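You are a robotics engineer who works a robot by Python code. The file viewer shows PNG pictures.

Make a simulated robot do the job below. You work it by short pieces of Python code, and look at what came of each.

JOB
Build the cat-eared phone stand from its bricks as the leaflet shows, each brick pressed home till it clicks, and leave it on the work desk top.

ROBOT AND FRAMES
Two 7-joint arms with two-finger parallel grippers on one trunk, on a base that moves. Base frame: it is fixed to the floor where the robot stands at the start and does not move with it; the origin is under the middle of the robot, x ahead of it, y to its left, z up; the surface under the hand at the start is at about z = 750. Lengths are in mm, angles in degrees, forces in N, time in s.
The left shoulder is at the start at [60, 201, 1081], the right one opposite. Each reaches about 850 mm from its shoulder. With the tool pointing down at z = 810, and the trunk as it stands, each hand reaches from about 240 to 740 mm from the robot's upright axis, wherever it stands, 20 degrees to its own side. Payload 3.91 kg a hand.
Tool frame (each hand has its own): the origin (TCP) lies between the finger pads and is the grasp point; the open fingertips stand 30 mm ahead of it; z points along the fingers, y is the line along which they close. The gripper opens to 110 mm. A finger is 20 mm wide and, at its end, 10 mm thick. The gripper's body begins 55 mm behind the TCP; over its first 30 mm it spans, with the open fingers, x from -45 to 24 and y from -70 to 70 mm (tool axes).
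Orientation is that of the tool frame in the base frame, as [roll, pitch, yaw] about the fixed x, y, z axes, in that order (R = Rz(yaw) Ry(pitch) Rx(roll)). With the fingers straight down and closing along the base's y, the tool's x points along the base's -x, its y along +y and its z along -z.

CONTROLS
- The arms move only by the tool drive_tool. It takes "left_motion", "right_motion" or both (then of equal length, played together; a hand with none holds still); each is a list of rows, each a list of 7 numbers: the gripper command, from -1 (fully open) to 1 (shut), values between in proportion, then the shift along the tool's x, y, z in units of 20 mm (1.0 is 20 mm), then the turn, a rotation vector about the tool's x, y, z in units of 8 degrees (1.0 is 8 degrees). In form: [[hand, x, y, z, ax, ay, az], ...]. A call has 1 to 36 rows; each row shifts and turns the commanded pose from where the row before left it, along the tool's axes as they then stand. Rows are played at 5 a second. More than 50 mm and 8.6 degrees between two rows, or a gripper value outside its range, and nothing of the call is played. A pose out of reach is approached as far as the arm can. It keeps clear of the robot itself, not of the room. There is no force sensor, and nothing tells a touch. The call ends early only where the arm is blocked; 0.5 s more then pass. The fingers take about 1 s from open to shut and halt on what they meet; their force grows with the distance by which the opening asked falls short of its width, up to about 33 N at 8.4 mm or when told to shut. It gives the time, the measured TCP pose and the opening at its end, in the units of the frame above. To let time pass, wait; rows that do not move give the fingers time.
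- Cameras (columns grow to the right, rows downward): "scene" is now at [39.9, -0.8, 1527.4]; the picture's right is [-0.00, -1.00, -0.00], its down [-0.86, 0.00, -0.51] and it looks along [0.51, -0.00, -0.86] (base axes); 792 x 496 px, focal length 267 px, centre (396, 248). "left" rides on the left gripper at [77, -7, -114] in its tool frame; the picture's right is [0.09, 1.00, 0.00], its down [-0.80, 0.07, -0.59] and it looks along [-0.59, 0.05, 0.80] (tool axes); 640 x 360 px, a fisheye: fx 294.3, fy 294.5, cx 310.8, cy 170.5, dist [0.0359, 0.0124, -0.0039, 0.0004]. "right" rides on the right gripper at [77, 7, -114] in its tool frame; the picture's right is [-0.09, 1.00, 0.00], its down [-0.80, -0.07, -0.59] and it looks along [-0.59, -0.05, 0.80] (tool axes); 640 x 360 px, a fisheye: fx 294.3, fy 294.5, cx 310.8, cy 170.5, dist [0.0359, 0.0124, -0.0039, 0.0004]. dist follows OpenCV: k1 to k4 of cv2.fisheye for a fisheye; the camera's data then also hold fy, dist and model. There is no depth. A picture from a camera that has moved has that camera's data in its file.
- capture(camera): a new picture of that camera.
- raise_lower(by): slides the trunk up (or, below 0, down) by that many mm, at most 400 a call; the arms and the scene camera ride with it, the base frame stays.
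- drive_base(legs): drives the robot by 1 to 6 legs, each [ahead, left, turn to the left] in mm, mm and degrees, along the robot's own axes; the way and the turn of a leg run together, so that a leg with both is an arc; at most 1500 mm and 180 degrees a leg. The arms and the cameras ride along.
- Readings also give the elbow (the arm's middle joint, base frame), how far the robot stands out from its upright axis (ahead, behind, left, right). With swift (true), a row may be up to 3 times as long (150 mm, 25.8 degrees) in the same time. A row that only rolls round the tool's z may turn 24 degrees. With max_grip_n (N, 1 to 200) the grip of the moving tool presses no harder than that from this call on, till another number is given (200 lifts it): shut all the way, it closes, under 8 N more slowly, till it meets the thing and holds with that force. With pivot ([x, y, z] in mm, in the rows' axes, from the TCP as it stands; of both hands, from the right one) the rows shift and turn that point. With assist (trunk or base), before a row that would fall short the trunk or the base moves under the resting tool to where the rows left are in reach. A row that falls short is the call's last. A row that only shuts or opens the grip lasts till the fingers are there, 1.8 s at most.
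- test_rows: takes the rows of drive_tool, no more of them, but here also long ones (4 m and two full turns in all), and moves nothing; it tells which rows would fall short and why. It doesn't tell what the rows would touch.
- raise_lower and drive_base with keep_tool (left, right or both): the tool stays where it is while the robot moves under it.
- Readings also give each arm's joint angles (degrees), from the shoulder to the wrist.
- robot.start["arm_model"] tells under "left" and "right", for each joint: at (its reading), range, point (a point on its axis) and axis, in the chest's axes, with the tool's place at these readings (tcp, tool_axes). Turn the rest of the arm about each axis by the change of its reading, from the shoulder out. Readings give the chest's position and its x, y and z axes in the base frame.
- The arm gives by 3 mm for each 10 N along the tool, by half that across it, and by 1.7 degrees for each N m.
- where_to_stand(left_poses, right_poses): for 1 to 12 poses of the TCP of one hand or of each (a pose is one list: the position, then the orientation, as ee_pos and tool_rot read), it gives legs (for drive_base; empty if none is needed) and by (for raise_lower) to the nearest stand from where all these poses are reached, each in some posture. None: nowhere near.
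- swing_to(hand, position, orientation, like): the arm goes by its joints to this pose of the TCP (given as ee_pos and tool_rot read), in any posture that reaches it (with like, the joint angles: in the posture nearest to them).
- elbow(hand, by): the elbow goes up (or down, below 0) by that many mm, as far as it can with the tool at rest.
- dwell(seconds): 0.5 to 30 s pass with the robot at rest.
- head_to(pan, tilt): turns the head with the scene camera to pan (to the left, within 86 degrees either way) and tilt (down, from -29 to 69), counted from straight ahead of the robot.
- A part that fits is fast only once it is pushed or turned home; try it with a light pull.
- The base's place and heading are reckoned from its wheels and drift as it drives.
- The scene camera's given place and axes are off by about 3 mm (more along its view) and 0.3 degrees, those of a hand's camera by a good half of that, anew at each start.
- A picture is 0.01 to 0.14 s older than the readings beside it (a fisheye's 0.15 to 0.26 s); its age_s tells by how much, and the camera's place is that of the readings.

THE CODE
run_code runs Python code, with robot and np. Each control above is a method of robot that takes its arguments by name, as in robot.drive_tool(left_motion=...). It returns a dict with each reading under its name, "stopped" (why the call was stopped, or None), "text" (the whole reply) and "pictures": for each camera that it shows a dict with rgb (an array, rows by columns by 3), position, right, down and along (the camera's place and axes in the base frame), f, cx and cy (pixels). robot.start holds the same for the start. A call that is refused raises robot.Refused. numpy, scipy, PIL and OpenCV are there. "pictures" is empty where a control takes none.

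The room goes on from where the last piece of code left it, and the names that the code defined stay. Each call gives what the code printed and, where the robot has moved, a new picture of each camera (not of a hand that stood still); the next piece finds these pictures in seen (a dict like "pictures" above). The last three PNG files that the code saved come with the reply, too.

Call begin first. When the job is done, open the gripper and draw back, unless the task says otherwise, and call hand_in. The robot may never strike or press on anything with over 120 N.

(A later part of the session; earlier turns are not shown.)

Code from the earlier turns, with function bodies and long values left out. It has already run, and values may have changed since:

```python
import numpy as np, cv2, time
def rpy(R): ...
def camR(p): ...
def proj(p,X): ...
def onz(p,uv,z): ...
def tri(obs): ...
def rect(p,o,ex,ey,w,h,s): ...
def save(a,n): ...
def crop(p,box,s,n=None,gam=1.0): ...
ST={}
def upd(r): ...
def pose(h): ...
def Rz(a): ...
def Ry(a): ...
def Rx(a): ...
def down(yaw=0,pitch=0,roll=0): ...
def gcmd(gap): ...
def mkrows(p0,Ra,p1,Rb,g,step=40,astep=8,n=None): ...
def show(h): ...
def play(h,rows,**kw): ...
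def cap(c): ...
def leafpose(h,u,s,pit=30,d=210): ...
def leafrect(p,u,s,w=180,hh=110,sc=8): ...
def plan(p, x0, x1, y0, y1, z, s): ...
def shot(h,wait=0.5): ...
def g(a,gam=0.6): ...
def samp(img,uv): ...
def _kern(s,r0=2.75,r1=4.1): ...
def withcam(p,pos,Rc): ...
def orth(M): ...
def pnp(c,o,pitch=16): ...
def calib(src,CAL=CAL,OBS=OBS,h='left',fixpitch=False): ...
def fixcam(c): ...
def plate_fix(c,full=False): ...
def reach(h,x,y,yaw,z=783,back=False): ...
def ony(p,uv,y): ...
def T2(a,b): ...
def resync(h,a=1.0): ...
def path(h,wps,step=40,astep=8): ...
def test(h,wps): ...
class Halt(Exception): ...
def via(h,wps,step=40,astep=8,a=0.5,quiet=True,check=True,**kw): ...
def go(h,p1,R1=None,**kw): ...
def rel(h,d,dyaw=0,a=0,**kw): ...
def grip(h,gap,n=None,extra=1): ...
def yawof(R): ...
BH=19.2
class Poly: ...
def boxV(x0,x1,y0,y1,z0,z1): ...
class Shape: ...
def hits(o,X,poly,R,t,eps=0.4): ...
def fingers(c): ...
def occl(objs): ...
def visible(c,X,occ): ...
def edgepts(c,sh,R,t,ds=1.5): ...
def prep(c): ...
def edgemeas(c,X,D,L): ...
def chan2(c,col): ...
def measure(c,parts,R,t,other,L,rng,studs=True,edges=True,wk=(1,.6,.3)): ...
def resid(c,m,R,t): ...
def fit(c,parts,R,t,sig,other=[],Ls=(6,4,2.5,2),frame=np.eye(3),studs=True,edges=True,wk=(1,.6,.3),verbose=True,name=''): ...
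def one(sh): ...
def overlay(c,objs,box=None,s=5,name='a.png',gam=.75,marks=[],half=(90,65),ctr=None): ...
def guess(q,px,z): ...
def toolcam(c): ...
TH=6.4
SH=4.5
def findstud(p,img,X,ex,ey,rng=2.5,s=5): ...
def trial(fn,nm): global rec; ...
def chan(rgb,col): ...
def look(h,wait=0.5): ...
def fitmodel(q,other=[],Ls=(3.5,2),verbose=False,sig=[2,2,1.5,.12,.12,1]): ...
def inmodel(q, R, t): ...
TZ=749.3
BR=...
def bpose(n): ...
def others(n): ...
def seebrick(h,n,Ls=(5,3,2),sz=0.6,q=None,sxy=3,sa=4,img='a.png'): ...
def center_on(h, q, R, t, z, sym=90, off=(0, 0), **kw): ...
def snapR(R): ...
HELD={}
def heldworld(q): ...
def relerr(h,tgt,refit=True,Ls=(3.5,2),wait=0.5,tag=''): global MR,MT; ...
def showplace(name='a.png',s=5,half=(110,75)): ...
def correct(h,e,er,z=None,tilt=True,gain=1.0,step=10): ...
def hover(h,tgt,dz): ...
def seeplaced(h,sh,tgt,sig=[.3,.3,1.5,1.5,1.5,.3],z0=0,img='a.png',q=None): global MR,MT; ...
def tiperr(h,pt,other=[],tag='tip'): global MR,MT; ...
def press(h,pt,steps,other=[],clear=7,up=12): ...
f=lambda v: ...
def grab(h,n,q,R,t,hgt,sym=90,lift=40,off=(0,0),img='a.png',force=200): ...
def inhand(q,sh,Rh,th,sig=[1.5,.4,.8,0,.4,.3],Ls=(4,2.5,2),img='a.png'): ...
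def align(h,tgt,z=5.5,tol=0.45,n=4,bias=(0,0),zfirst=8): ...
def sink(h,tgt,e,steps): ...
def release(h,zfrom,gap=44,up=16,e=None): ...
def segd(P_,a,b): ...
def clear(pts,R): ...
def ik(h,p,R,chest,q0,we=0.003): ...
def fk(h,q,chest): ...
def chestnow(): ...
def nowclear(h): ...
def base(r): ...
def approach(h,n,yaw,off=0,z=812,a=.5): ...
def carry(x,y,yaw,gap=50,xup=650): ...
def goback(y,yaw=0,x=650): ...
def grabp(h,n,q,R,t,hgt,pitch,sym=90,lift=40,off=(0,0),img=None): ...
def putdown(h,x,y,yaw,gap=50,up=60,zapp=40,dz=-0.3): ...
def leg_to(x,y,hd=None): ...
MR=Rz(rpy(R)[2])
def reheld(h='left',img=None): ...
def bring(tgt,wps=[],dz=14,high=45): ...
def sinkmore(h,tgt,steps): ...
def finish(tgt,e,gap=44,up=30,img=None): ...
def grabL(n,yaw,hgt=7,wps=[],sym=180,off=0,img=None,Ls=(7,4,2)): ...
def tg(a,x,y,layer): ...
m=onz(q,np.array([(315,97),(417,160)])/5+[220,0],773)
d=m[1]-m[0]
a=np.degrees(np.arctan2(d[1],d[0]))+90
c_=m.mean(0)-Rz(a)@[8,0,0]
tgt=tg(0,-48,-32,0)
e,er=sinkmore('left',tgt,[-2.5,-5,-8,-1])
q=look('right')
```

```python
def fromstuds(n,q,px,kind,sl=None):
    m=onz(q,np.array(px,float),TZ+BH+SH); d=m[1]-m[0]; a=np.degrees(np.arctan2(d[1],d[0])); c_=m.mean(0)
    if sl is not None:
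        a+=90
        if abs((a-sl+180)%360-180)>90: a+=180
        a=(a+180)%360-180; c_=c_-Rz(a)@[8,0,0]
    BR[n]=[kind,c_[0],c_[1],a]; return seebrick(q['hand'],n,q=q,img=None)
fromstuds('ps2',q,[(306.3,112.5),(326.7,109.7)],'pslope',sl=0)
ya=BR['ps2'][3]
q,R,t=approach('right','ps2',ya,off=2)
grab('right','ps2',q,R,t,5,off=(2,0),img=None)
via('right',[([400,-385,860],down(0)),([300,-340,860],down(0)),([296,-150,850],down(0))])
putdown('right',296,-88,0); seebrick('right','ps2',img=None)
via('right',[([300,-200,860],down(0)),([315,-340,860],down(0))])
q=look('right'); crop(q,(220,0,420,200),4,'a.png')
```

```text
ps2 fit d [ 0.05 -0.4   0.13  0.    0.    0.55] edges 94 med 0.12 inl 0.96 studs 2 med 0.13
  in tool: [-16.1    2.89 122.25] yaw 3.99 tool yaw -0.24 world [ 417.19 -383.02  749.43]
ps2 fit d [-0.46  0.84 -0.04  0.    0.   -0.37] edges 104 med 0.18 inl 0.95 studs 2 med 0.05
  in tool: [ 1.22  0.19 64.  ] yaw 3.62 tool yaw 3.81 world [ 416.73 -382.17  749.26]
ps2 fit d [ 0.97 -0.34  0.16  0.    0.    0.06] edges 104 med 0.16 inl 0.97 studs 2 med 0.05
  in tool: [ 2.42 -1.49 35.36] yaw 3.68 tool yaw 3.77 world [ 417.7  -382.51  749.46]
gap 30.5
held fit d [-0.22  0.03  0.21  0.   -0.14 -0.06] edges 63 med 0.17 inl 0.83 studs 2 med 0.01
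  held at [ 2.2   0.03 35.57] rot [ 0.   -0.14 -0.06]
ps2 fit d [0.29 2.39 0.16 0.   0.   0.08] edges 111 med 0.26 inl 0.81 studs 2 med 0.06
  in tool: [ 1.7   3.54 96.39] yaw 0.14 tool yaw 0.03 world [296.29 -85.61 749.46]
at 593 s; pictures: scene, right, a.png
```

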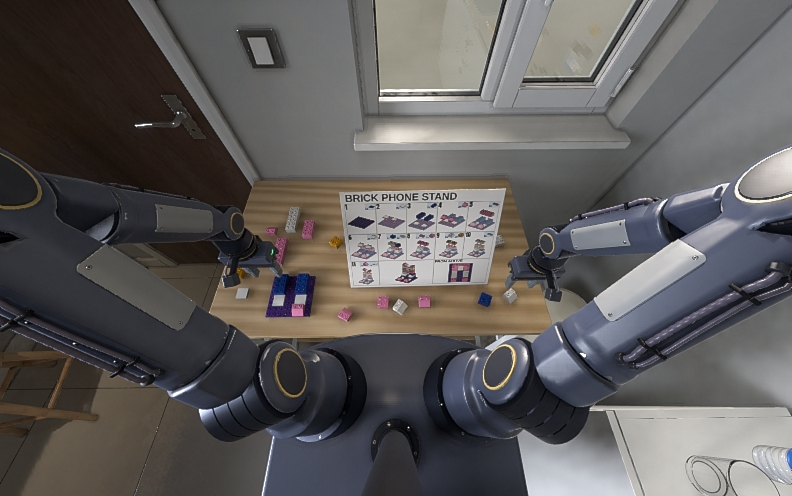

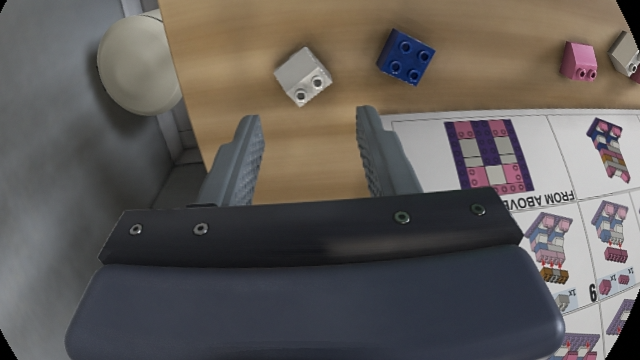

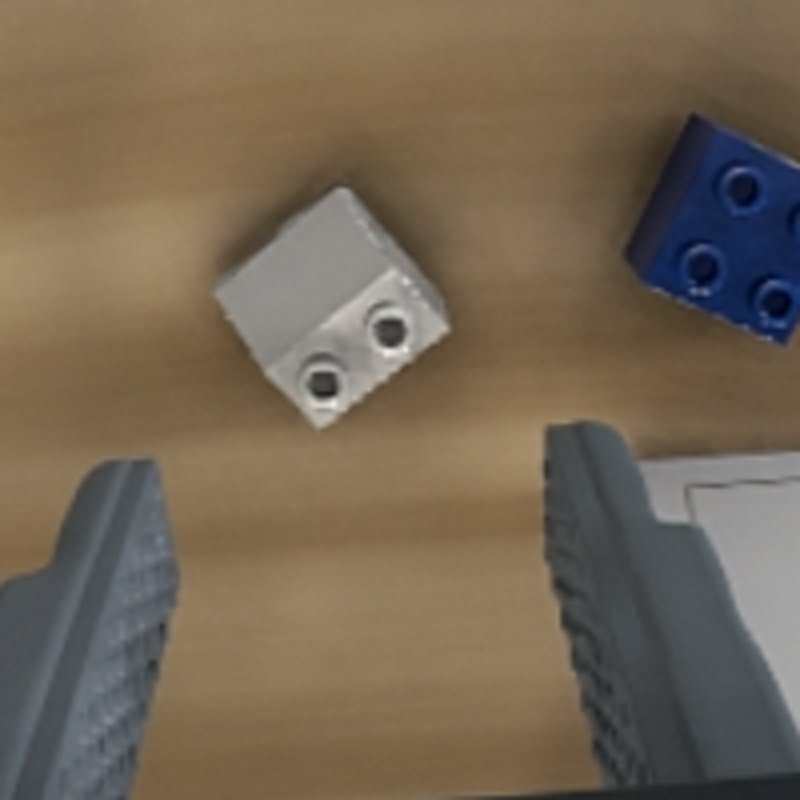

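```python
fromstuds('ws2',q,[(300.7,95.5),(317.2,82.5)],'wslope',sl=35); seebrick('right','b22',q=q,img=None)
ya=BR['ws2'][3]
go('right',[BR['ws2'][1],BR['ws2'][2],850],down(ya))
q,R,t=approach('right','ws2',ya,off=2)
grab('right','ws2',q,R,t,5,off=(2,0),img=None)
via('right',[([300,-340,850],down(15)),([296,-170,850],down(0))])
putdown('right',296,-152,0); seebrick('right','ws2',img=None)
via('right',[([300,-250,870],down(0)),([330,-420,950],down(0))])
grabL('ps2',0,hgt=6.5,wps=[([295,200,870],down(0)),([295,50,860],down(0))],off=2)
tgt=tg(0,-48,32,0)
bring(tgt,[([296,-86,850],down(0)),([295,150,860],down(0))],high=50)
e,er=align('left',tgt,z=7.6,zfirst=9.5,bias=(-.1,0))
e,er=sink('left',tgt,e,[5,2.5,0])
```

```text
ws2 fit d [ 0.25 -0.24 -0.08  0.    0.    0.05] edges 153 med 0.18 inl 0.81 studs 2 med 0.09
  in tool: [  4.82  -5.   112.96] yaw 35.04 tool yaw 0.02 world [ 310.61 -345.03  749.22]
b22 fit d [ 0.41  0.64 -0.26  0.    0.   -0.34] edges 140 med 0.28 inl 0.90 studs 4 med 0.04
  in tool: [ 15.21  73.73 113.1 ] yaw -26.14 tool yaw 0.02 world [ 300.18 -266.31  749.04]
ws2 fit d [-0.06  0.22  0.18  0.    0.   -0.06] edges 107 med 0.24 inl 0.99 studs 2 med 0.06
  in tool: [ 2.19  0.31 62.52] yaw 34.98 tool yaw 35.43 world [ 310.55 -344.81  749.48]
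ws2 fit d [-0.06 -0.76 -0.29  0.    0.    0.19] edges 107 med 0.21 inl 0.94 studs 2 med 0.08
  in tool: [ 2.41  0.77 35.91] yaw 35.17 tool yaw 34.92 world [ 310.49 -345.56  749.01]
gap 30.5
held fit d [-0.59 -0.12  0.59  0.   -0.21  0.21] edges 76 med 0.26 inl 0.93 studs 2 med 0.09
  held at [ 1.82 -0.12 36.5 ] rot [ 0.   -0.21  0.21]
ws2 fit d [-1.49 -0.76  0.09  0.    0.   -0.43] edges 112 med 0.29 inl 0.78 studs 2 med 0.06
  in tool: [ 2.92  0.74 94.77] yaw -0.64 tool yaw 0.06 world [ 294.51 -152.76  749.39]
ps2 fit d [-0.31 -0.96  0.13  0.    0.    0.19] edges 110 med 0.21 inl 0.82 studs 2 med 0.08
  in tool: [ 0.52 -2.34 99.93] yaw 0.32 tool yaw 0.06 world [295.97 -86.56 749.43]
ps2 fit d [-0.1   0.5   0.15  0.    0.   -0.07] edges 116 med 0.29 inl 0.76 studs 2 med 0.07
  in tool: [ 2.96 -0.46 62.62] yaw 0.25 tool yaw 0.07 world [295.88 -86.06 749.45]
ps2 fit d [ 1.73 -0.1   0.05  0.    0.   -0.04] edges 115 med 0.24 inl 0.91 studs 2 med 0.08
  in tool: [ 1.01  0.61 36.51] yaw 0.21 tool yaw 0.63 world [297.6  -86.16 749.35]
gap 30.3
held fit d [ 0.33 -0.02  0.66  0.   -0.09  0.08] edges 73 med 0.18 inl 0.96 studs 2 med 0.05
  held at [ 1.34 -0.02 37.17] rot [ 0.   -0.09  0.08]
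held fit d [-0.13  0.    0.25  0.   -0.    0.07] edges 71 med 0.15 inl 0.92 studs 2 med 0.04
  held at [ 1.21 -0.01 37.42] rot [ 0.   -0.    0.07]
q [17.6, 34.3, -21.6, 132.3, -51.1, 5.8, 17.2]
hover err [-2.13 -1.98 13.56] rot [0.11 0.13 0.53] | over 0.2 slip [ 0.01  0.11 -0.  ] -0.1 | st 5 0.08 ed 0.27 M [320.96 312.81] 0.04
near  err [0.25 0.29 9.36] rot [-0.43  0.09  0.04] | over -0.5 slip [0.01 0.1  0.01] -0.1 | st 5 0.09 ed 0.33 M [320.56 313.39] -0.01
align err [-0.06  0.05  6.88] rot [-0.42  0.09  0.01] | over -1.2 slip [-0.04 -0.01  0.08] -0.0 | st 5 0.13 ed 0.30 M [320.94 313.02] 0.01
 cmd  5.0 err [ 0.18 -0.17  5.58] rot [-0.41  0.16 -0.06] | over -0.9 slip [-0.04 -0.02  0.07] 0.0 | st 5 0.19 ed 0.27 M [321.88 313.25] 0.08
 cmd  2.5 err [0.21 0.07 3.24] rot [-0.37  0.1  -0.18] | over -0.7 slip [-0.08 -0.    0.1 ] -0.1 | st 5 0.17 ed 0.31 M [321.52 312.17] 0.18
 cmd  0.0 err [ 0.58 -0.06  2.07] rot [-0.31  0.04 -0.19] | over 1.2 slip [-0.1  -0.02  0.12] -0.1 | st 4 0.12 ed 0.40 M [320.96 312.97] 0.39
at 630 s; pictures: scene, right, left
```

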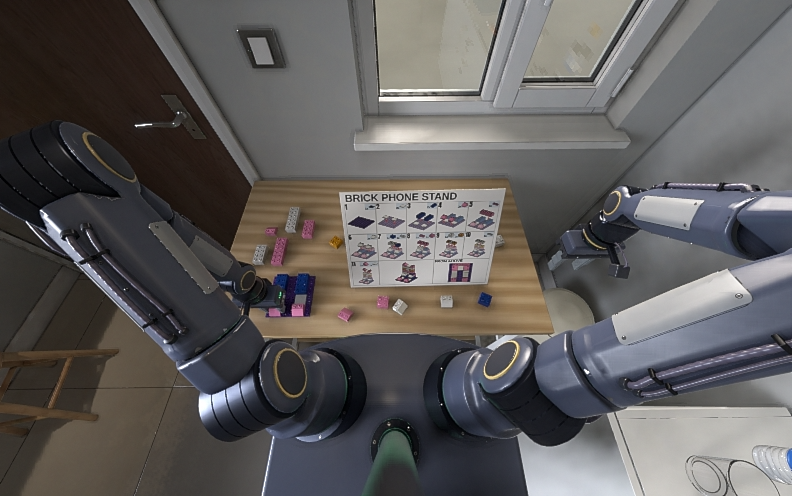

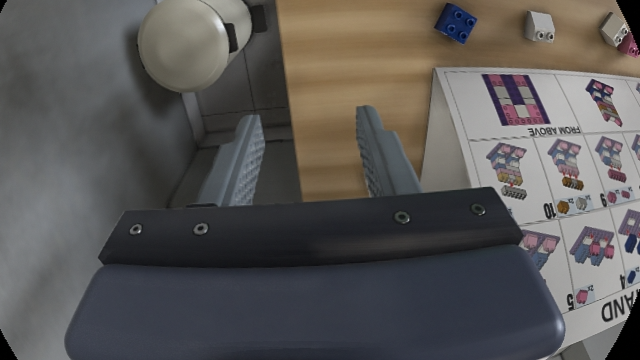

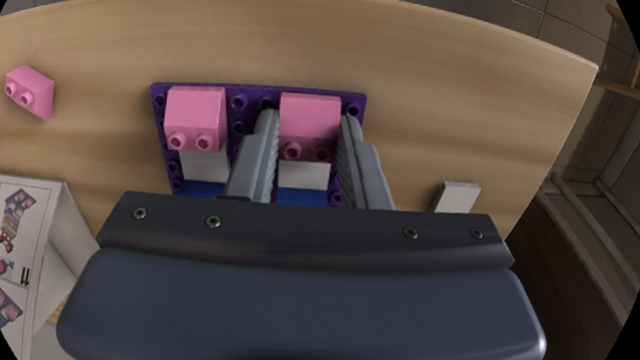

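```python
e,er=sinkmore('left',tgt,[-2.5,-5,-8,-1])
finish(tgt,e,up=30)
grip('left',0); press('left',[-40,32,TH+BH+SH],[-1,-6,-1.5],up=30); grip('left',50)
grabL('p26',0,wps=[([330,360,860],down(0))],img='a.png')
print(rpy(down(0)@HELD['left'][1]))
tgt=tg(-90,48,0,1)
bring(tgt,[([470,376,860],down(0)),([420,340,870],down(-60))],high=30)
e,er=align('left',tgt,z=6,zfirst=8.5,bias=(0,0))
showplace('b.png',s=4,half=(150,90))
```

```text
cmd -2.5 err [0.05 0.03 2.01] rot [-0.24 -0.08  0.09] | over 3.4 slip [-0.09  0.02  0.07] 0.0 | st 5 0.15 ed 0.31 M [321.4  312.61] 0.09
 cmd -5.0 err [ 0.4  -0.22 -1.09] rot [-0.15 -0.15  0.06] | over 3.7 slip [-0.06 -0.02  0.04] 0.1 | st 4 0.15 ed 0.37 M [321.14 312.57] 0.03
 cmd -8.0 err [ 0.14  0.07 -0.69] rot [ 0.01 -0.12 -0.02] | over 7.1 slip [-0.05  0.1   0.  ] -0.1 | st 5 0.17 ed 0.27 M [321.57 312.56] 0.10
 cmd -1.0 err [ 0.17 -0.16 -1.16] rot [-0.25 -0.05  0.15] | over -0.1 slip [-0.08 -0.03  0.09] -0.0 | st 5 0.14 ed 0.39 M [321.99 312.91] -0.04
placed err [-0.01 -0.05  0.33] rot [-0.11 -0.83  0.01] ed 116 0.34 st 2 0.06 M [321.34 311.71 749.12] 0.2
tip [ 0.49 -0.91  5.44] | over -0.6 | st 14 0.15 M [321.52 312.71] 0.24
  cmd -1 [-0.17 -0.91 -0.06] | over -0.1 | st 13 0.11 M [322.   312.18] 0.16
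  cmd -6 [-0.1  -0.9  -0.28] | over 4.6 | st 13 0.09 M [321.72 312.24] 0.19
  cmd -2 [-0.14 -0.89 -0.12] | over 0.2 | st 13 0.15 M [321.76 312.26] 0.19
p26 fit d [0.69 0.92 0.27 0.   0.   0.09] edges 195 med 0.24 inl 0.90 studs 12 med 0.04
  in tool: [ -1.     2.89 100.46] yaw -0.46 tool yaw 0.14 world [471.96 376.99 749.57]
p26 fit d [ 0.13 -0.59  0.24  0.    0.   -0.22] edges 192 med 0.25 inl 0.93 studs 12 med 0.09
  in tool: [ 0.03 -0.27 61.48] yaw -0.68 tool yaw -0.4 world [472.09 376.41 749.54]
p26 fit d [0.03 0.24 1.68 0.   0.   0.04] edges 166 med 0.25 inl 0.96 studs 10 med 0.10
  in tool: [ 0.42 -0.87 36.15] yaw -0.64 tool yaw -0.84 world [472.12 376.65 750.98]
gap 30.4
held fit d [-0.64  0.03 -0.52  0.   -0.12  0.07] edges 116 med 0.22 inl 0.82 studs 8 med 0.08
  held at [-0.22  0.03 35.63] rot [ 0.   -0.12  0.07]
held fit d [ 0.07 -0.01 -0.05  0.   -0.02  0.08] edges 116 med 0.24 inl 0.83 studs 8 med 0.07
  held at [-0.16  0.02 35.58] rot [ 0.   -0.02  0.08]
[ 0.   -0.02 -0.08]
q [33.7, 37.0, 14.6, 118.6, -60.8, 31.5, -57.2]
hover err [ 1.04  0.52 14.38] rot [ 0.15 -0.22 -0.09] | over 0.8 slip [ 0.06 -0.2  -0.39] -0.4 | st 22 0.13 ed 0.31 M [320.96 312.73] 0.21
near  err [0.08 0.26 7.89] rot [ 0.15 -0.19 -0.08] | over -1.0 slip [ 0.06 -0.18 -0.36] -0.4 | st 21 0.10 ed 0.32 M [321.11 312.49] 0.18
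align err [-0.1   0.16  6.26] rot [ 0.15 -0.17 -0.12] | over 0.0 slip [ 0.05 -0.17 -0.38] -0.4 | st 21 0.10 ed 0.33 M [321.23 312.01] 0.16
at 661 s; pictures: scene, left, a.png, b.png
```

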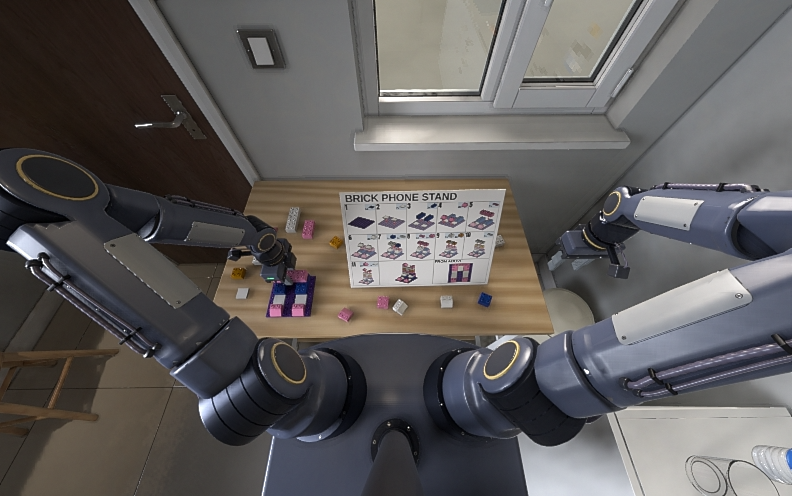

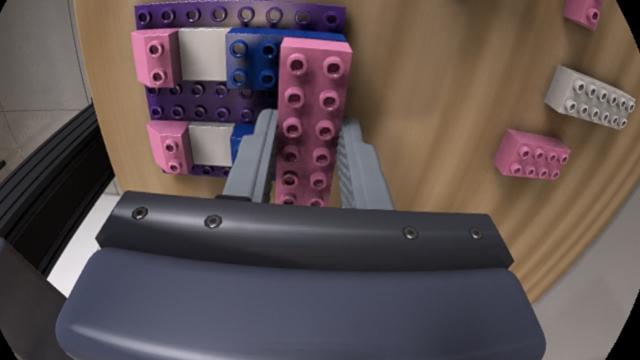

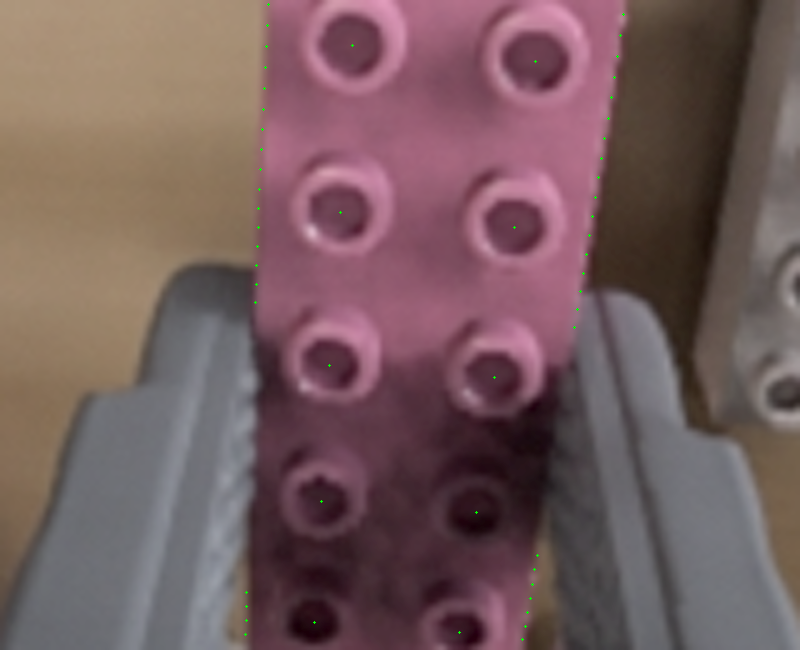

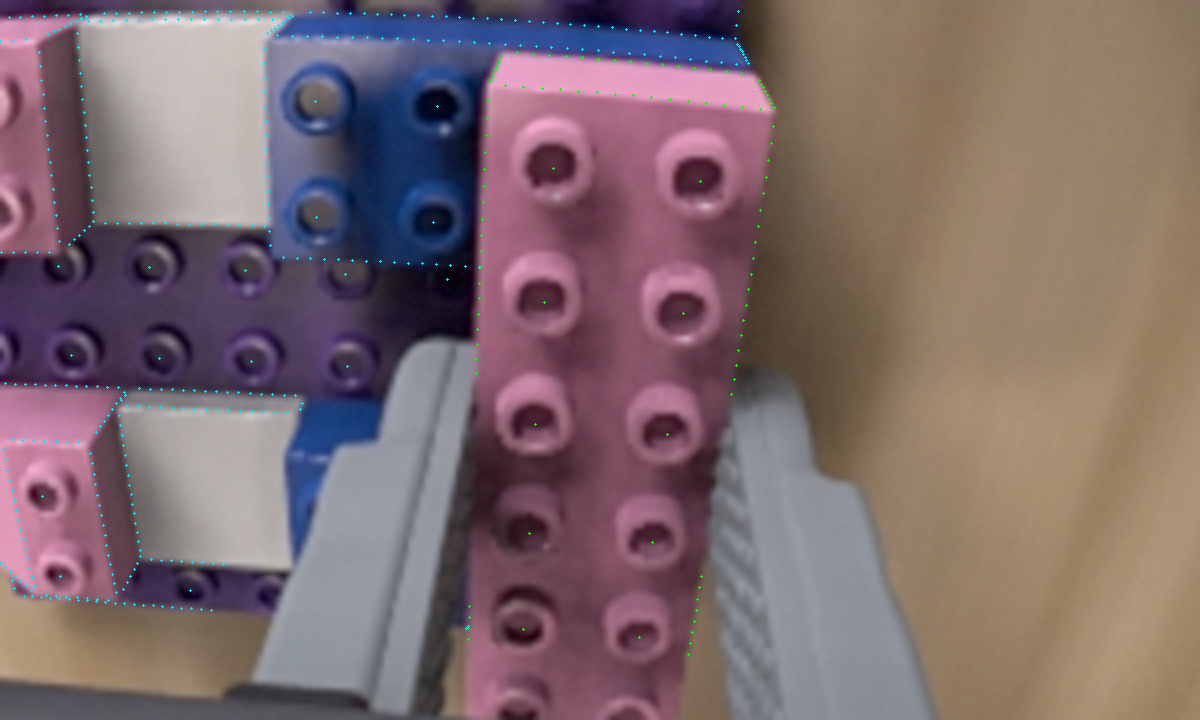

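```python
e,er=sink('left',tgt,e,[2.5,-1])
assert e[2]<4.0 and abs(e[0])<.8 and abs(e[1])<.8
e,er=sinkmore('left',tgt,[-4,-7,-10,-13,-1])
```

```text
cmd  2.5 err [ 0.23 -0.19  3.34] rot [ 0.06  0.27 -0.13] | over 0.5 slip [ 0.05 -0.18 -0.38] -0.5 | st 21 0.11 ed 0.35 M [321.83 311.51] 0.47
 cmd -1.0 err [ 0.2  -0.24  3.  ] rot [ 0.06  0.21 -0.16] | over 3.6 slip [ 0.04 -0.17 -0.4 ] -0.5 | st 21 0.09 ed 0.36 M [321.82 311.48] 0.48
 cmd -4.0 err [ 0.22 -0.23  2.71] rot [ 0.17  0.19 -0.14] | over 7.0 slip [ 0.04 -0.16 -0.35] -0.4 | st 21 0.10 ed 0.38 M [320.94 311.92] 0.45
 cmd -7.0 err [ 0.17 -0.19  0.74] rot [ 0.33  0.13 -0.13] | over 7.5 slip [ 0.06 -0.17 -0.38] -0.4 | st 21 0.09 ed 0.33 M [320.9  312.09] 0.41
 cmd -10.0 err [ 0.2  -0.19  0.02] rot [ 0.05  0.15 -0.15] | over 9.9 slip [ 0.05 -0.17 -0.39] -0.5 | st 21 0.10 ed 0.33 M [321.6 312.3] 0.41
 cmd -13.0 err [ 0.19 -0.21 -0.17] rot [ 0.2   0.13 -0.16] | over 12.8 slip [ 0.02 -0.16 -0.35] -0.6 | st 19 0.09 ed 0.32 M [321.62 312.31] 0.41
 cmd -1.0 err [ 0.18 -0.2  -0.03] rot [ 0.16  0.06 -0.16] | over 0.9 slip [ 0.01 -0.15 -0.32] -0.6 | st 19 0.11 ed 0.33 M [321.83 312.53] 0.39
at 670 s; pictures: scene, left
```

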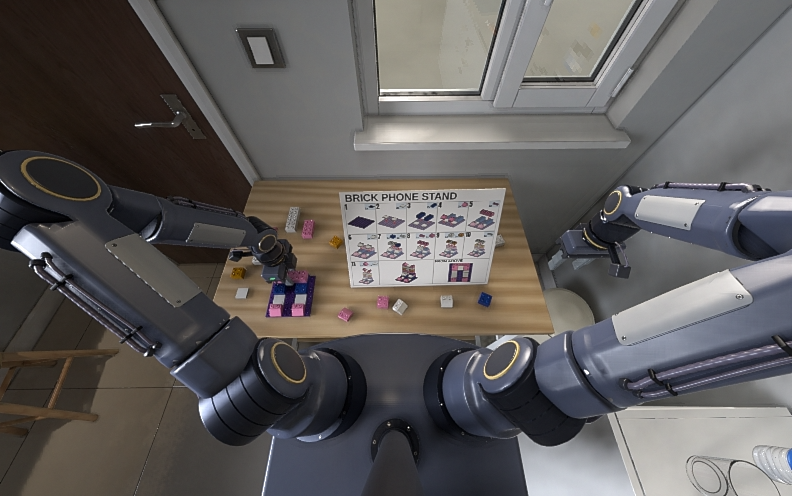

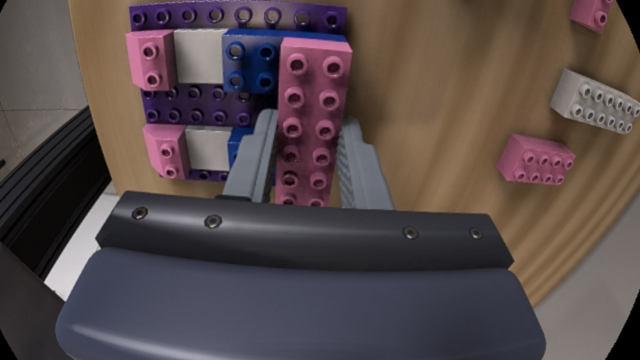

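```python
finish(tgt,e,up=30)
grip('left',0)
press('left',[48,-32,TH+2*BH+SH],[-1,-8,-1.5],up=10); press('left',[48,32,TH+2*BH+SH],[-1,-8,-1.5],up=30); grip('left',50)
grabL('ws2',0,hgt=6.5,wps=[([320,280,880],down(0)),([295,150,870],down(0)),([295,0,860],down(0))],off=1,img='a.png')
def bring2(tgt,wps,side,hi=27,high=25):
    """come down beside a neighbour: keep 'side' (model frame) away from it"""
    side=np.array([side[0],side[1],0.]); p1,R1=hover('left',tgt,hi); p1=p1+MR@side
    via('left',wps+[(p1+[0,0,high],R1)]); via('left',[(p1,R1)],step=20); print('q',ST['left_joint angles'])
    e,er=relerr('left',tgt,tag='high ',Ls=(5,3,2)); correct('left',e-side,er,z=hi-1.5)
    e,er=relerr('left',tgt,tag='high ')
    if np.abs((e-side)[:2]).max()>1.0: correct('left',e-side,er*0,z=hi-1.5); e,er=relerr('left',tgt,tag='high ')
    rel('left',[0,0,10-e[2]],step=6)
tgt=tg(0,16,-32,1)
bring2(tgt,[([295,-150,860],down(0)),([295,150,880],down(0))],(-2.5,0))
e,er=align('left',tgt,z=6,zfirst=8,bias=(-.2,0))
showplace('b.png')
```

```text
placed err [0.05 0.08 0.21] rot [-0.17 -0.12 -0.01] ed 193 0.22 st 12 0.13 M [321.03 311.86 749.89] 0.3
tip [-0.7  -1.13  8.13] | over 0.9 | st 26 0.16 M [321.72 312.47] 0.34
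  cmd -1 [1.04 0.57 0.2 ] | over 1.3 | st 26 0.14 M [320.54 312.1 ] 0.41
  cmd -8 [1.05 0.57 0.05] | over 8.2 | st 26 0.13 M [320.65 312.07] 0.35
  cmd -2 [1.05 0.58 0.22] | over 2.4 | st 26 0.14 M [321.04 311.92] 0.37
tip [0.87 0.26 5.9 ] | over -0.3 | st 23 0.10 M [320.87 311.72] 0.32
  cmd -1 [-0.41 -0.18  0.11] | over 0.6 | st 20 0.10 M [320.55 312.8 ] 0.17
  cmd -8 [-0.4  -0.22 -0.07] | over 7.5 | st 20 0.10 M [320.59 312.84] 0.19
  cmd -2 [-0.4  -0.23  0.03] | over 1.1 | st 20 0.09 M [320.62 312.76] 0.18
ws2 fit d [-0.03 -0.86 -0.    0.    0.    0.15] edges 103 med 0.24 inl 0.86 studs 2 med 0.12
  in tool: [-0.18  0.68 99.72] yaw -0.49 tool yaw 0.13 world [ 294.48 -153.62  749.3 ]
ws2 fit d [0.53 1.32 0.08 0.   0.   0.28] edges 115 med 0.24 inl 0.90 studs 2 med 0.07
  in tool: [ 0.83 -0.01 63.06] yaw -0.21 tool yaw -0.41 world [ 295.   -152.3   749.38]
ws2 fit d [ 0.32 -0.52 -0.1   0.    0.   -0.32] edges 115 med 0.22 inl 0.94 studs 2 med 0.16
  in tool: [ 0.87  0.44 36.83] yaw -0.53 tool yaw -0.43 world [ 295.32 -152.82  749.2 ]
gap 30.4
held fit d [-0.44 -0.1   0.42  0.   -0.18  0.08] edges 72 med 0.28 inl 0.83 studs 2 med 0.15
  held at [ 0.43 -0.1  37.25] rot [ 0.   -0.18  0.08]
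held fit d [-0.13  0.02  0.31  0.   -0.01  0.06] edges 71 med 0.23 inl 0.82 studs 2 med 0.12
  held at [ 0.3  -0.08 37.56] rot [ 0.   -0.01  0.06]
q [13.9, 32.0, -4.1, 127.8, -51.4, 22.0, 31.8]
high  err [-4.25 -0.46 26.94] rot [ 0.18  0.14 -0.29] | over 0.6 slip [-0.03  0.05  0.06] -0.1 | st 25 0.06 ed 0.24 M [321.22 312.01] 0.34
high  err [-1.34  0.26 25.44] rot [-0.33 -0.31  0.22] | over 0.5 slip [-0.02  0.04  0.06] -0.0 | st 26 0.09 ed 0.21 M [321.8  312.34] 0.23
high  err [-2.47  0.04 25.99] rot [-0.31 -0.29  0.22] | over 0.6 slip [-0.04  0.03  0.08] -0.0 | st 24 0.09 ed 0.21 M [321.21 311.37] 0.27
hover err [-2.52 -0.76 10.64] rot [-0.33 -0.31  0.2 ] | over 1.1 slip [-0.09  0.03  0.1 ] -0.1 | st 25 0.08 ed 0.25 M [321.5  312.11] 0.40
near  err [-0.29 -0.    8.34] rot [ 0.15  0.26 -0.3 ] | over 2.5 slip [-0.06  0.04  0.1 ] -0.1 | st 24 0.08 ed 0.25 M [321.53 312.09] 0.22
align err [ 0.29 -0.32  6.28] rot [ 0.16  0.28 -0.29] | over 2.0 slip [-0.07  0.02  0.08] -0.1 | st 24 0.09 ed 0.26 M [321.68 311.31] 0.22
align err [-0.86  0.52  5.81] rot [ 0.15  0.31 -0.3 ] | over 2.6 slip [-0.11  0.03  0.11] -0.1 | st 24 0.08 ed 0.24 M [321.21 311.97] 0.27
align err [-1.05 -0.65  6.33] rot [ 0.14  0.28 -0.28] | over 3.2 slip [-0.11  0.02  0.12] -0.1 | st 25 0.09 ed 0.22 M [321.49 311.87] 0.25
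align err [0.28 0.54 5.74] rot [ 0.13  0.3  -0.32] | over 2.1 slip [-0.07  0.01  0.11] -0.2 | st 25 0.09 ed 0.25 M [320.88 311.52] 0.30
at 715 s; pictures: scene, left, a.png, b.png
```

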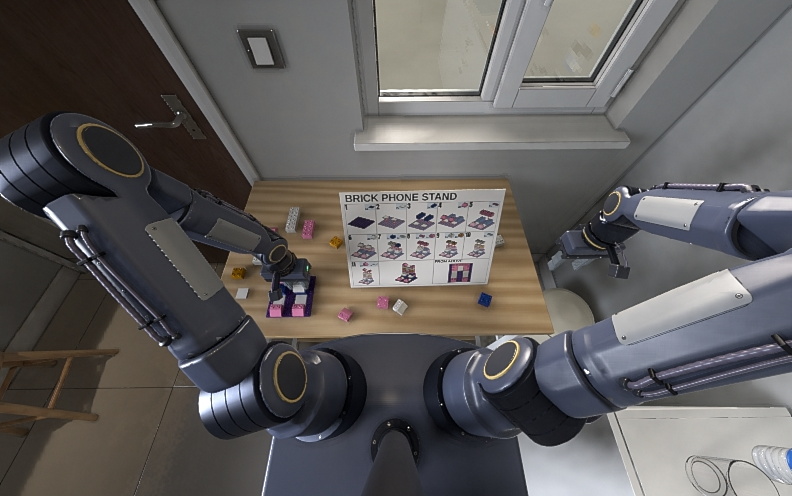

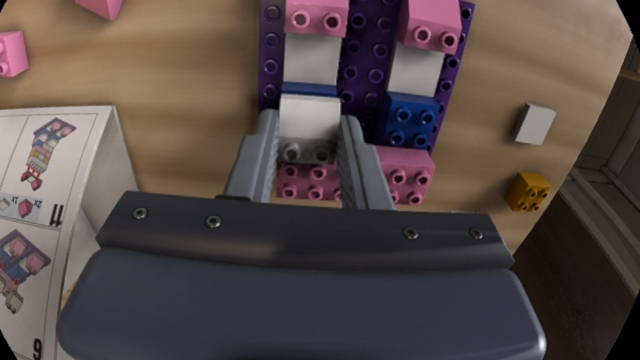

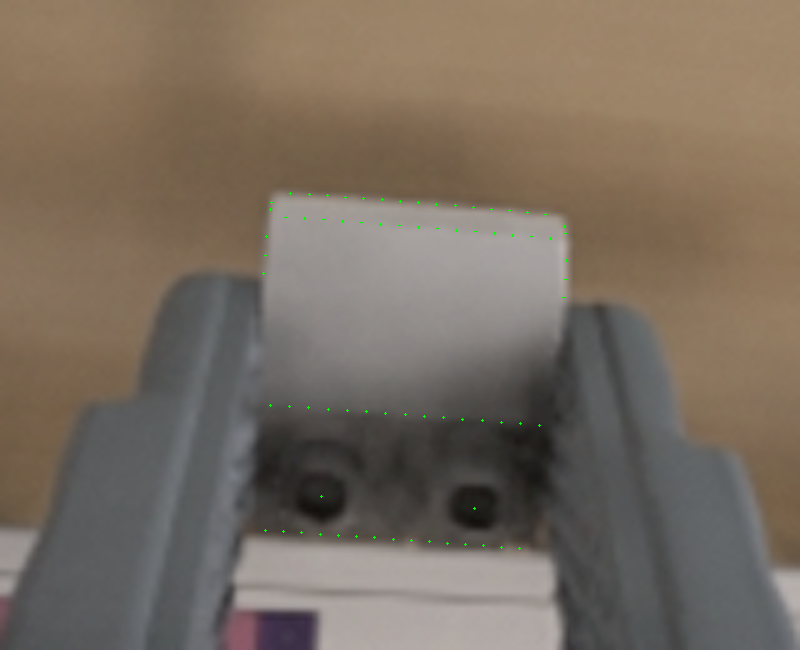

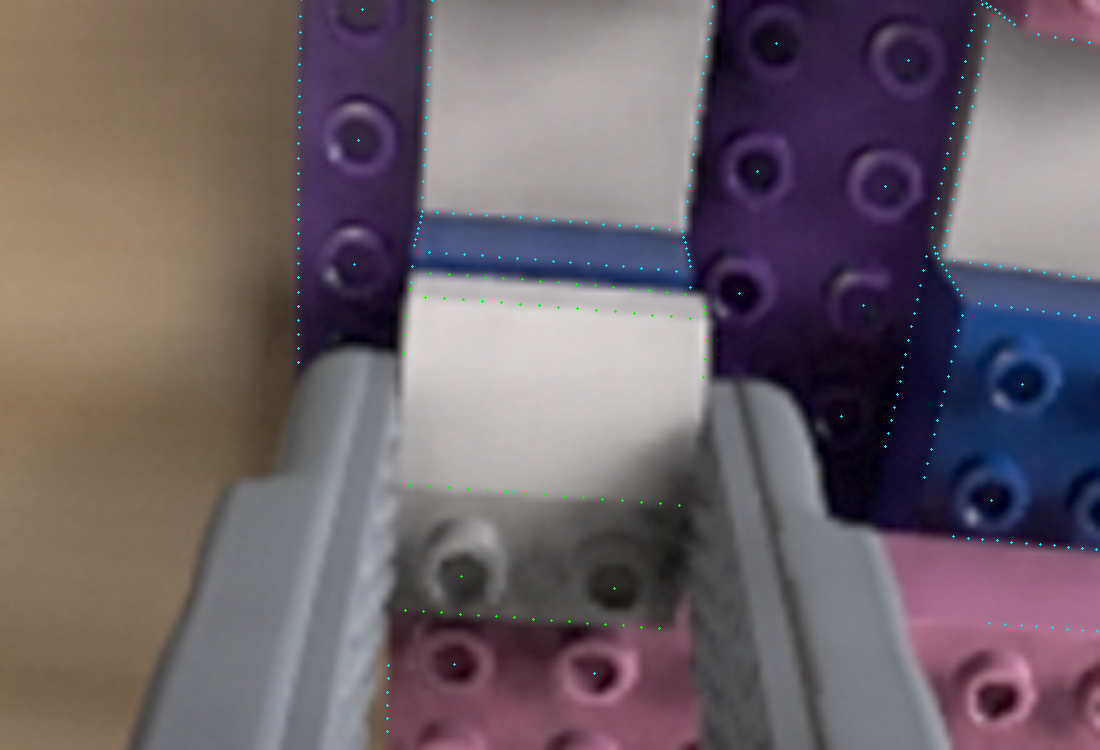

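```python
def seat(tgt,e,steps):
    e,er=sink('left',tgt,e,[2.5,0])
    if not(e[2]<4.0 and abs(e[0])<.9 and abs(e[1])<.9): raise Halt('not caught')
    e,er=sinkmore('left',tgt,steps+[-1])
    if e[2]>0.6: raise Halt('not home')
    return e
e=seat(tgt,e,[-3,-6,-8.5])
finish(tgt,e,up=30)
grip('left',0); press('left',[22,-32,TH+2*BH+SH],[-1.5],up=30); grip('left',50)
print(BR['ws1'],BR['p22'])
print(test('left',[([320,250,880],down(0)),([290,100,870],down(20)),([280,-14.7,850],down(54.4)),([281,-13,785],down(54.4))]))
```

```text
cmd  2.5 err [ 0.31 -0.09  2.75] rot [ 0.19  0.34 -0.22] | over 2.7 slip [-0.12  0.02  0.13] -0.2 | st 24 0.10 ed 0.23 M [321.11 312.03] 0.28
 cmd  0.0 err [ 0.33 -0.11  2.38] rot [ 0.27  0.37 -0.21] | over 4.8 slip [-0.13  0.01  0.14] -0.2 | st 23 0.09 ed 0.24 M [321.15 312.08] 0.27
 cmd -3.0 err [ 0.31 -0.14 -0.25] rot [ 0.29  0.3  -0.17] | over 4.3 slip [-0.13  0.02  0.18] -0.2 | st 25 0.08 ed 0.25 M [320.81 312.37] 0.27
 cmd -6.0 err [ 0.34 -0.12 -0.42] rot [ 0.11 -0.   -0.21] | over 7.1 slip [-0.12  0.04  0.2 ] -0.2 | st 24 0.10 ed 0.26 M [320.62 312.16] 0.24
 cmd -8.5 err [ 0.33 -0.13 -0.41] rot [ 0.11 -0.05 -0.21] | over 9.6 slip [-0.14  0.01  0.21] -0.2 | st 24 0.09 ed 0.26 M [320.69 312.14] 0.24
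 cmd -1.0 err [ 0.34 -0.11 -0.39] rot [-0.01  0.05 -0.21] | over 2.6 slip [-0.13  0.02  0.21] -0.2 | st 24 0.09 ed 0.26 M [322.82 311.96] 0.25
placed err [-0.09  0.01  0.67] rot [-0.02 -0.73 -0.01] ed 116 0.31 st 2 0.04 M [321.27 313.2  749.67] 0.32
tip [-1.21  1.08  8.41] | over 1.4 | st 27 0.07 M [322.22 312.13] 0.25
  cmd -2 [ 0.34 -1.1  -0.08] | over 2.1 | st 27 0.09 M [322.37 312.7 ] 0.27
['wslope', np.float64(280.2117497838882), np.float64(-14.710438680586869), np.float64(54.364092942983824)] ['p22', np.float64(294.9272382100158), np.float64(36.024191312533866), np.float64(85.38989300590967)]
every row is in reach
at 731 s; pictures: scene, left
```

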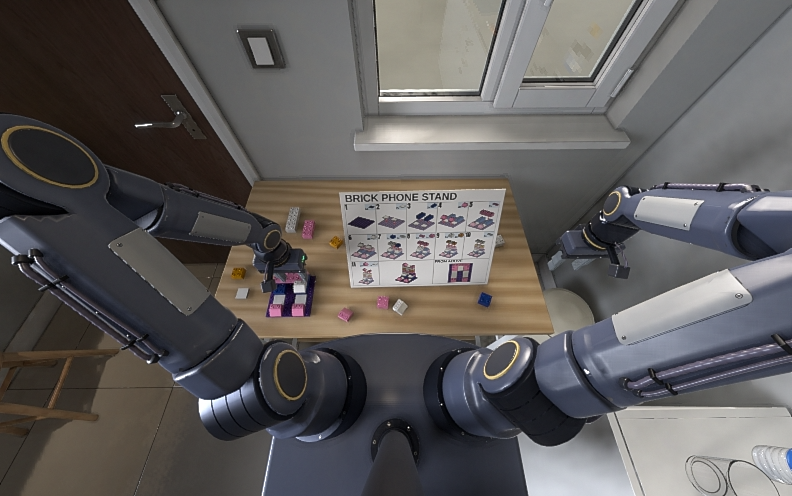

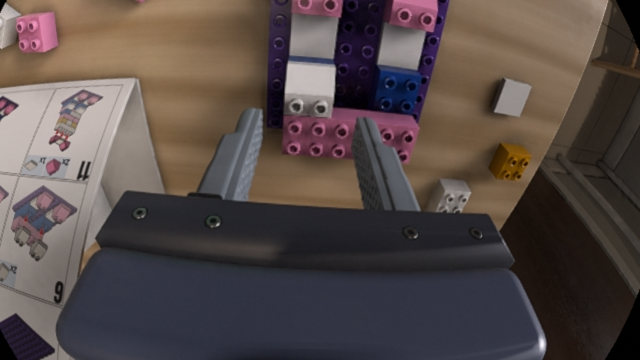

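```python
def align(h,tgt,z=5.8,tol=0.65,n=4,bias=(0,0),zfirst=8):
    b=np.array([bias[0],bias[1],0])
    e,er=relerr(h,tgt,tag='hover',Ls=(5,3,2)); correct(h,e-b,er,z=zfirst,gain=.9)
    e,er=relerr(h,tgt,tag='near ')
    if np.abs((e-b)[:2]).max()>1.6: correct(h,e-b,er*0,z=zfirst,gain=.7); e,er=relerr(h,tgt,tag='near ')
    for i in range(n):
        correct(h,e-b,er*(.7 if abs(er[2])>.35 else 0),z=z,tilt=False,gain=.6); e,er=relerr(h,tgt,tag='align')
        if np.abs((e-b)[:2]).max()<tol and abs(er[2])<.5: break
    return e,er
grabL('ws1',54.4,hgt=6.5,wps=[([320,250,880],down(0)),([290,100,870],down(20))],off=1)
print(rpy(down(0)@HELD['left'][1]))
tgt=tg(0,16,32,1)
bring2(tgt,[([282,-14,860],down(54)),([295,150,880],down(0))],(-2.5,0))
e,er=align('left',tgt,z=6,zfirst=8,bias=(-.2,0))
e=seat(tgt,e,[-3,-6,-8.5])
finish(tgt,e,up=30)
grip('left',0); press('left',[22,32,TH+2*BH+SH],[-1.5],up=30); grip('left',50)
```

```text
ws1 fit d [1.32 0.47 0.2  0.   0.   0.35] edges 108 med 0.28 inl 0.87 studs 2 med 0.08
  in tool: [  0.54   1.17 103.15] yaw 54.72 tool yaw 54.47 world [281.53 -14.24 749.5 ]
ws1 fit d [-1.16 -0.33  0.01  0.    0.    0.49] edges 106 med 0.30 inl 0.86 studs 2 med 0.09
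  in tool: [ 1.79 -0.03 64.08] yaw 55.2 tool yaw 54.41 world [280.37 -14.57 749.31]
ws1 fit d [ 0.41  0.92  0.19  0.    0.   -0.03] edges 101 med 0.31 inl 0.82 studs 2 med 0.10
  in tool: [ 0.24  0.4  37.73] yaw 55.17 tool yaw 55.39 world [280.78 -13.65 749.49]
gap 30.4
held fit d [ 0.01 -0.01  0.24  0.   -0.13 -0.01] edges 74 med 0.19 inl 0.97 studs 2 med 0.05
  held at [ 0.25 -0.01 37.97] rot [ 0.   -0.13 -0.01]
held fit d [-0.09  0.01  0.18  0.   -0.01  0.  ] edges 77 med 0.20 inl 0.96 studs 2 med 0.07
  held at [ 0.16  0.   38.15] rot [ 0.   -0.01  0.  ]
[ 0.   -0.01 -0.  ]
q [28.7, 29.9, 0.7, 122.9, -47.1, 24.6, 15.7]
high  err [-2.46 -1.64 25.52] rot [-0.07 -0.11  0.17] | over 0.0 slip [0.03 0.   0.13] 0.2 | st 24 0.10 ed 0.28 M [321.71 313.1 ] 0.25
high  err [-2.57  0.34 24.94] rot [-0.08 -0.15  0.21] | over -1.4 slip [ 0.04 -0.    0.12] 0.1 | st 23 0.13 ed 0.28 M [321.96 312.98] 0.21
hover err [-2.34  0.34 11.01] rot [-0.11 -0.11  0.18] | over -0.6 slip [0.01 0.   0.07] 0.0 | st 22 0.11 ed 0.29 M [321.74 312.6 ] 0.20
near  err [-0.13  0.2   7.71] rot [-0.1  -0.02 -0.33] | over 0.1 slip [ 0.02 -0.01  0.06] -0.0 | st 23 0.13 ed 0.33 M [321.94 312.6 ] 0.23
align err [0.64 1.12 6.06] rot [-0.12 -0.05 -0.29] | over -0.6 slip [ 0.01 -0.02  0.08] 0.0 | st 24 0.14 ed 0.30 M [322.05 312.72] 0.19
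align err [-0.62  0.09  6.66] rot [-0.13 -0.03 -0.28] | over -0.7 slip [ 0.01 -0.01  0.08] 0.0 | st 23 0.13 ed 0.33 M [322.18 312.4 ] 0.24
 cmd  2.5 err [ 0.34 -0.15  2.98] rot [-0.07 -0.16 -0.16] | over 1.1 slip [-0.02  0.    0.1 ] -0.0 | st 24 0.10 ed 0.30 M [321.85 312.39] 0.12
 cmd  0.0 err [ 0.33 -0.17  2.65] rot [ 0.01 -0.12 -0.16] | over 3.2 slip [-0.04  0.    0.11] -0.1 | st 24 0.11 ed 0.32 M [321.88 312.39] 0.13
 cmd -3.0 err [ 0.31 -0.12 -0.05] rot [ 0.04 -0.1  -0.12] | over 3.6 slip [-0.04  0.01  0.15] 0.0 | st 23 0.12 ed 0.31 M [322.25 313.58] 0.07
 cmd -6.0 err [ 0.3  -0.13 -0.08] rot [ 0.01 -0.11 -0.13] | over 6.6 slip [-0.04  0.01  0.15] 0.0 | st 23 0.10 ed 0.32 M [322.28 313.61] 0.07
 cmd -8.5 err [ 0.32 -0.13 -0.2 ] rot [ 0.12 -0.13 -0.14] | over 9.0 slip [-0.05  0.01  0.14] 0.1 | st 23 0.12 ed 0.32 M [322.29 313.57] 0.13
 cmd -1.0 err [ 0.32 -0.11 -0.15] rot [ 0.11 -0.12 -0.13] | over 1.6 slip [-0.04  0.01  0.14] 0.0 | st 23 0.11 ed 0.32 M [322.31 313.57] 0.11
placed err [-0.04 -0.    0.5 ] rot [ 0.53 -0.48 -0.04] ed 116 0.25 st 2 0.05 M [321.66 313.12 750.29] 0.21
tip [ 0.02 -0.01  5.89] | over -0.6 | st 23 0.13 M [321.57 313.05] 0.11
  cmd -2 [-0.7  -0.18 -0.17] | over 0.7 | st 22 0.08 M [322.13 313.1 ] 0.05
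at 767 s; pictures: scene, left
```

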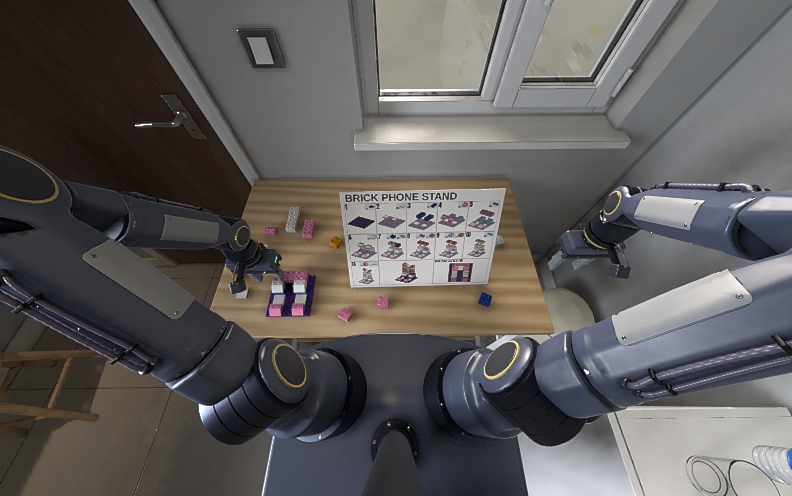

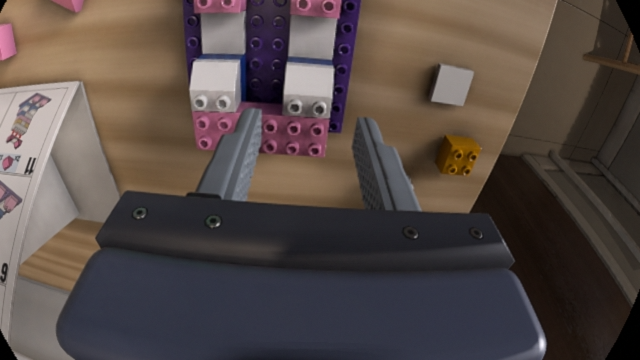

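```python
go('left',[340,340,920],down(0))
via('right',[([300,-330,880],down(-10)),([300,-266,850],down(-26))])
q,R,t=approach('right','b22',-26)
grab('right','b22',q,R,t,5,img=None)
via('right',[([298,-230,850],down(-10)),([296,-100,850],down(0))])
putdown('right',296,-70,0); seebrick('right','b22',img=None)
via('right',[([300,-300,870],down(0)),([380,-420,880],down(40)),([480,-420,870],down(75,15))],quiet=False); nowclear('right')
q=look('right'); crop(q,(220,0,420,200),4,'a.png')
```

```text
b22 fit d [ 0.05 -0.7  -0.16  0.    0.    0.15] edges 111 med 0.17 inl 0.91 studs 4 med 0.10
  in tool: [-0.57  0.73 63.  ] yaw -25.99 tool yaw -26.21 world [ 300.22 -267.01  749.14]
b22 fit d [-0.4  -0.53 -0.42  0.    0.    0.29] edges 107 med 0.14 inl 0.88 studs 4 med 0.08
  in tool: [ 1.13 -1.44 35.68] yaw -25.7 tool yaw -25.65 world [ 299.83 -267.53  748.88]
gap 30.7
held fit d [-0.25 -0.09  0.48  0.   -0.31  0.11] edges 75 med 0.13 inl 0.89 studs 4 med 0.18
  held at [ 0.88 -0.09 36.16] rot [ 0.   -0.31  0.11]
b22 fit d [-0.24  0.02 -0.1   0.    0.    0.56] edges 111 med 0.22 inl 0.91 studs 4 med 0.16
  in tool: [ 2.13  1.19 96.34] yaw 0.45 tool yaw 0.05 world [295.76 -69.98 749.2 ]
right t=786.5 pos [ 479.5 -420.9  871.4] rot [180.0, 14.9, -105.0] gap 50.5 q [51.7, 45.8, 32.8, 81.3, -31.9, 55.8, -87.2] stopped None
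 clear {'upper': 399, 'fore': 195, 'hand': 140, 'cam': 232, 'sill': 301} elbow [ 199. -461. 1238.] q [52, 46, 33, 81, -32, 56, -87] fk err [-1.7 -0.2  2.7]
at 787 s; pictures: scene, right, left, a.png
```

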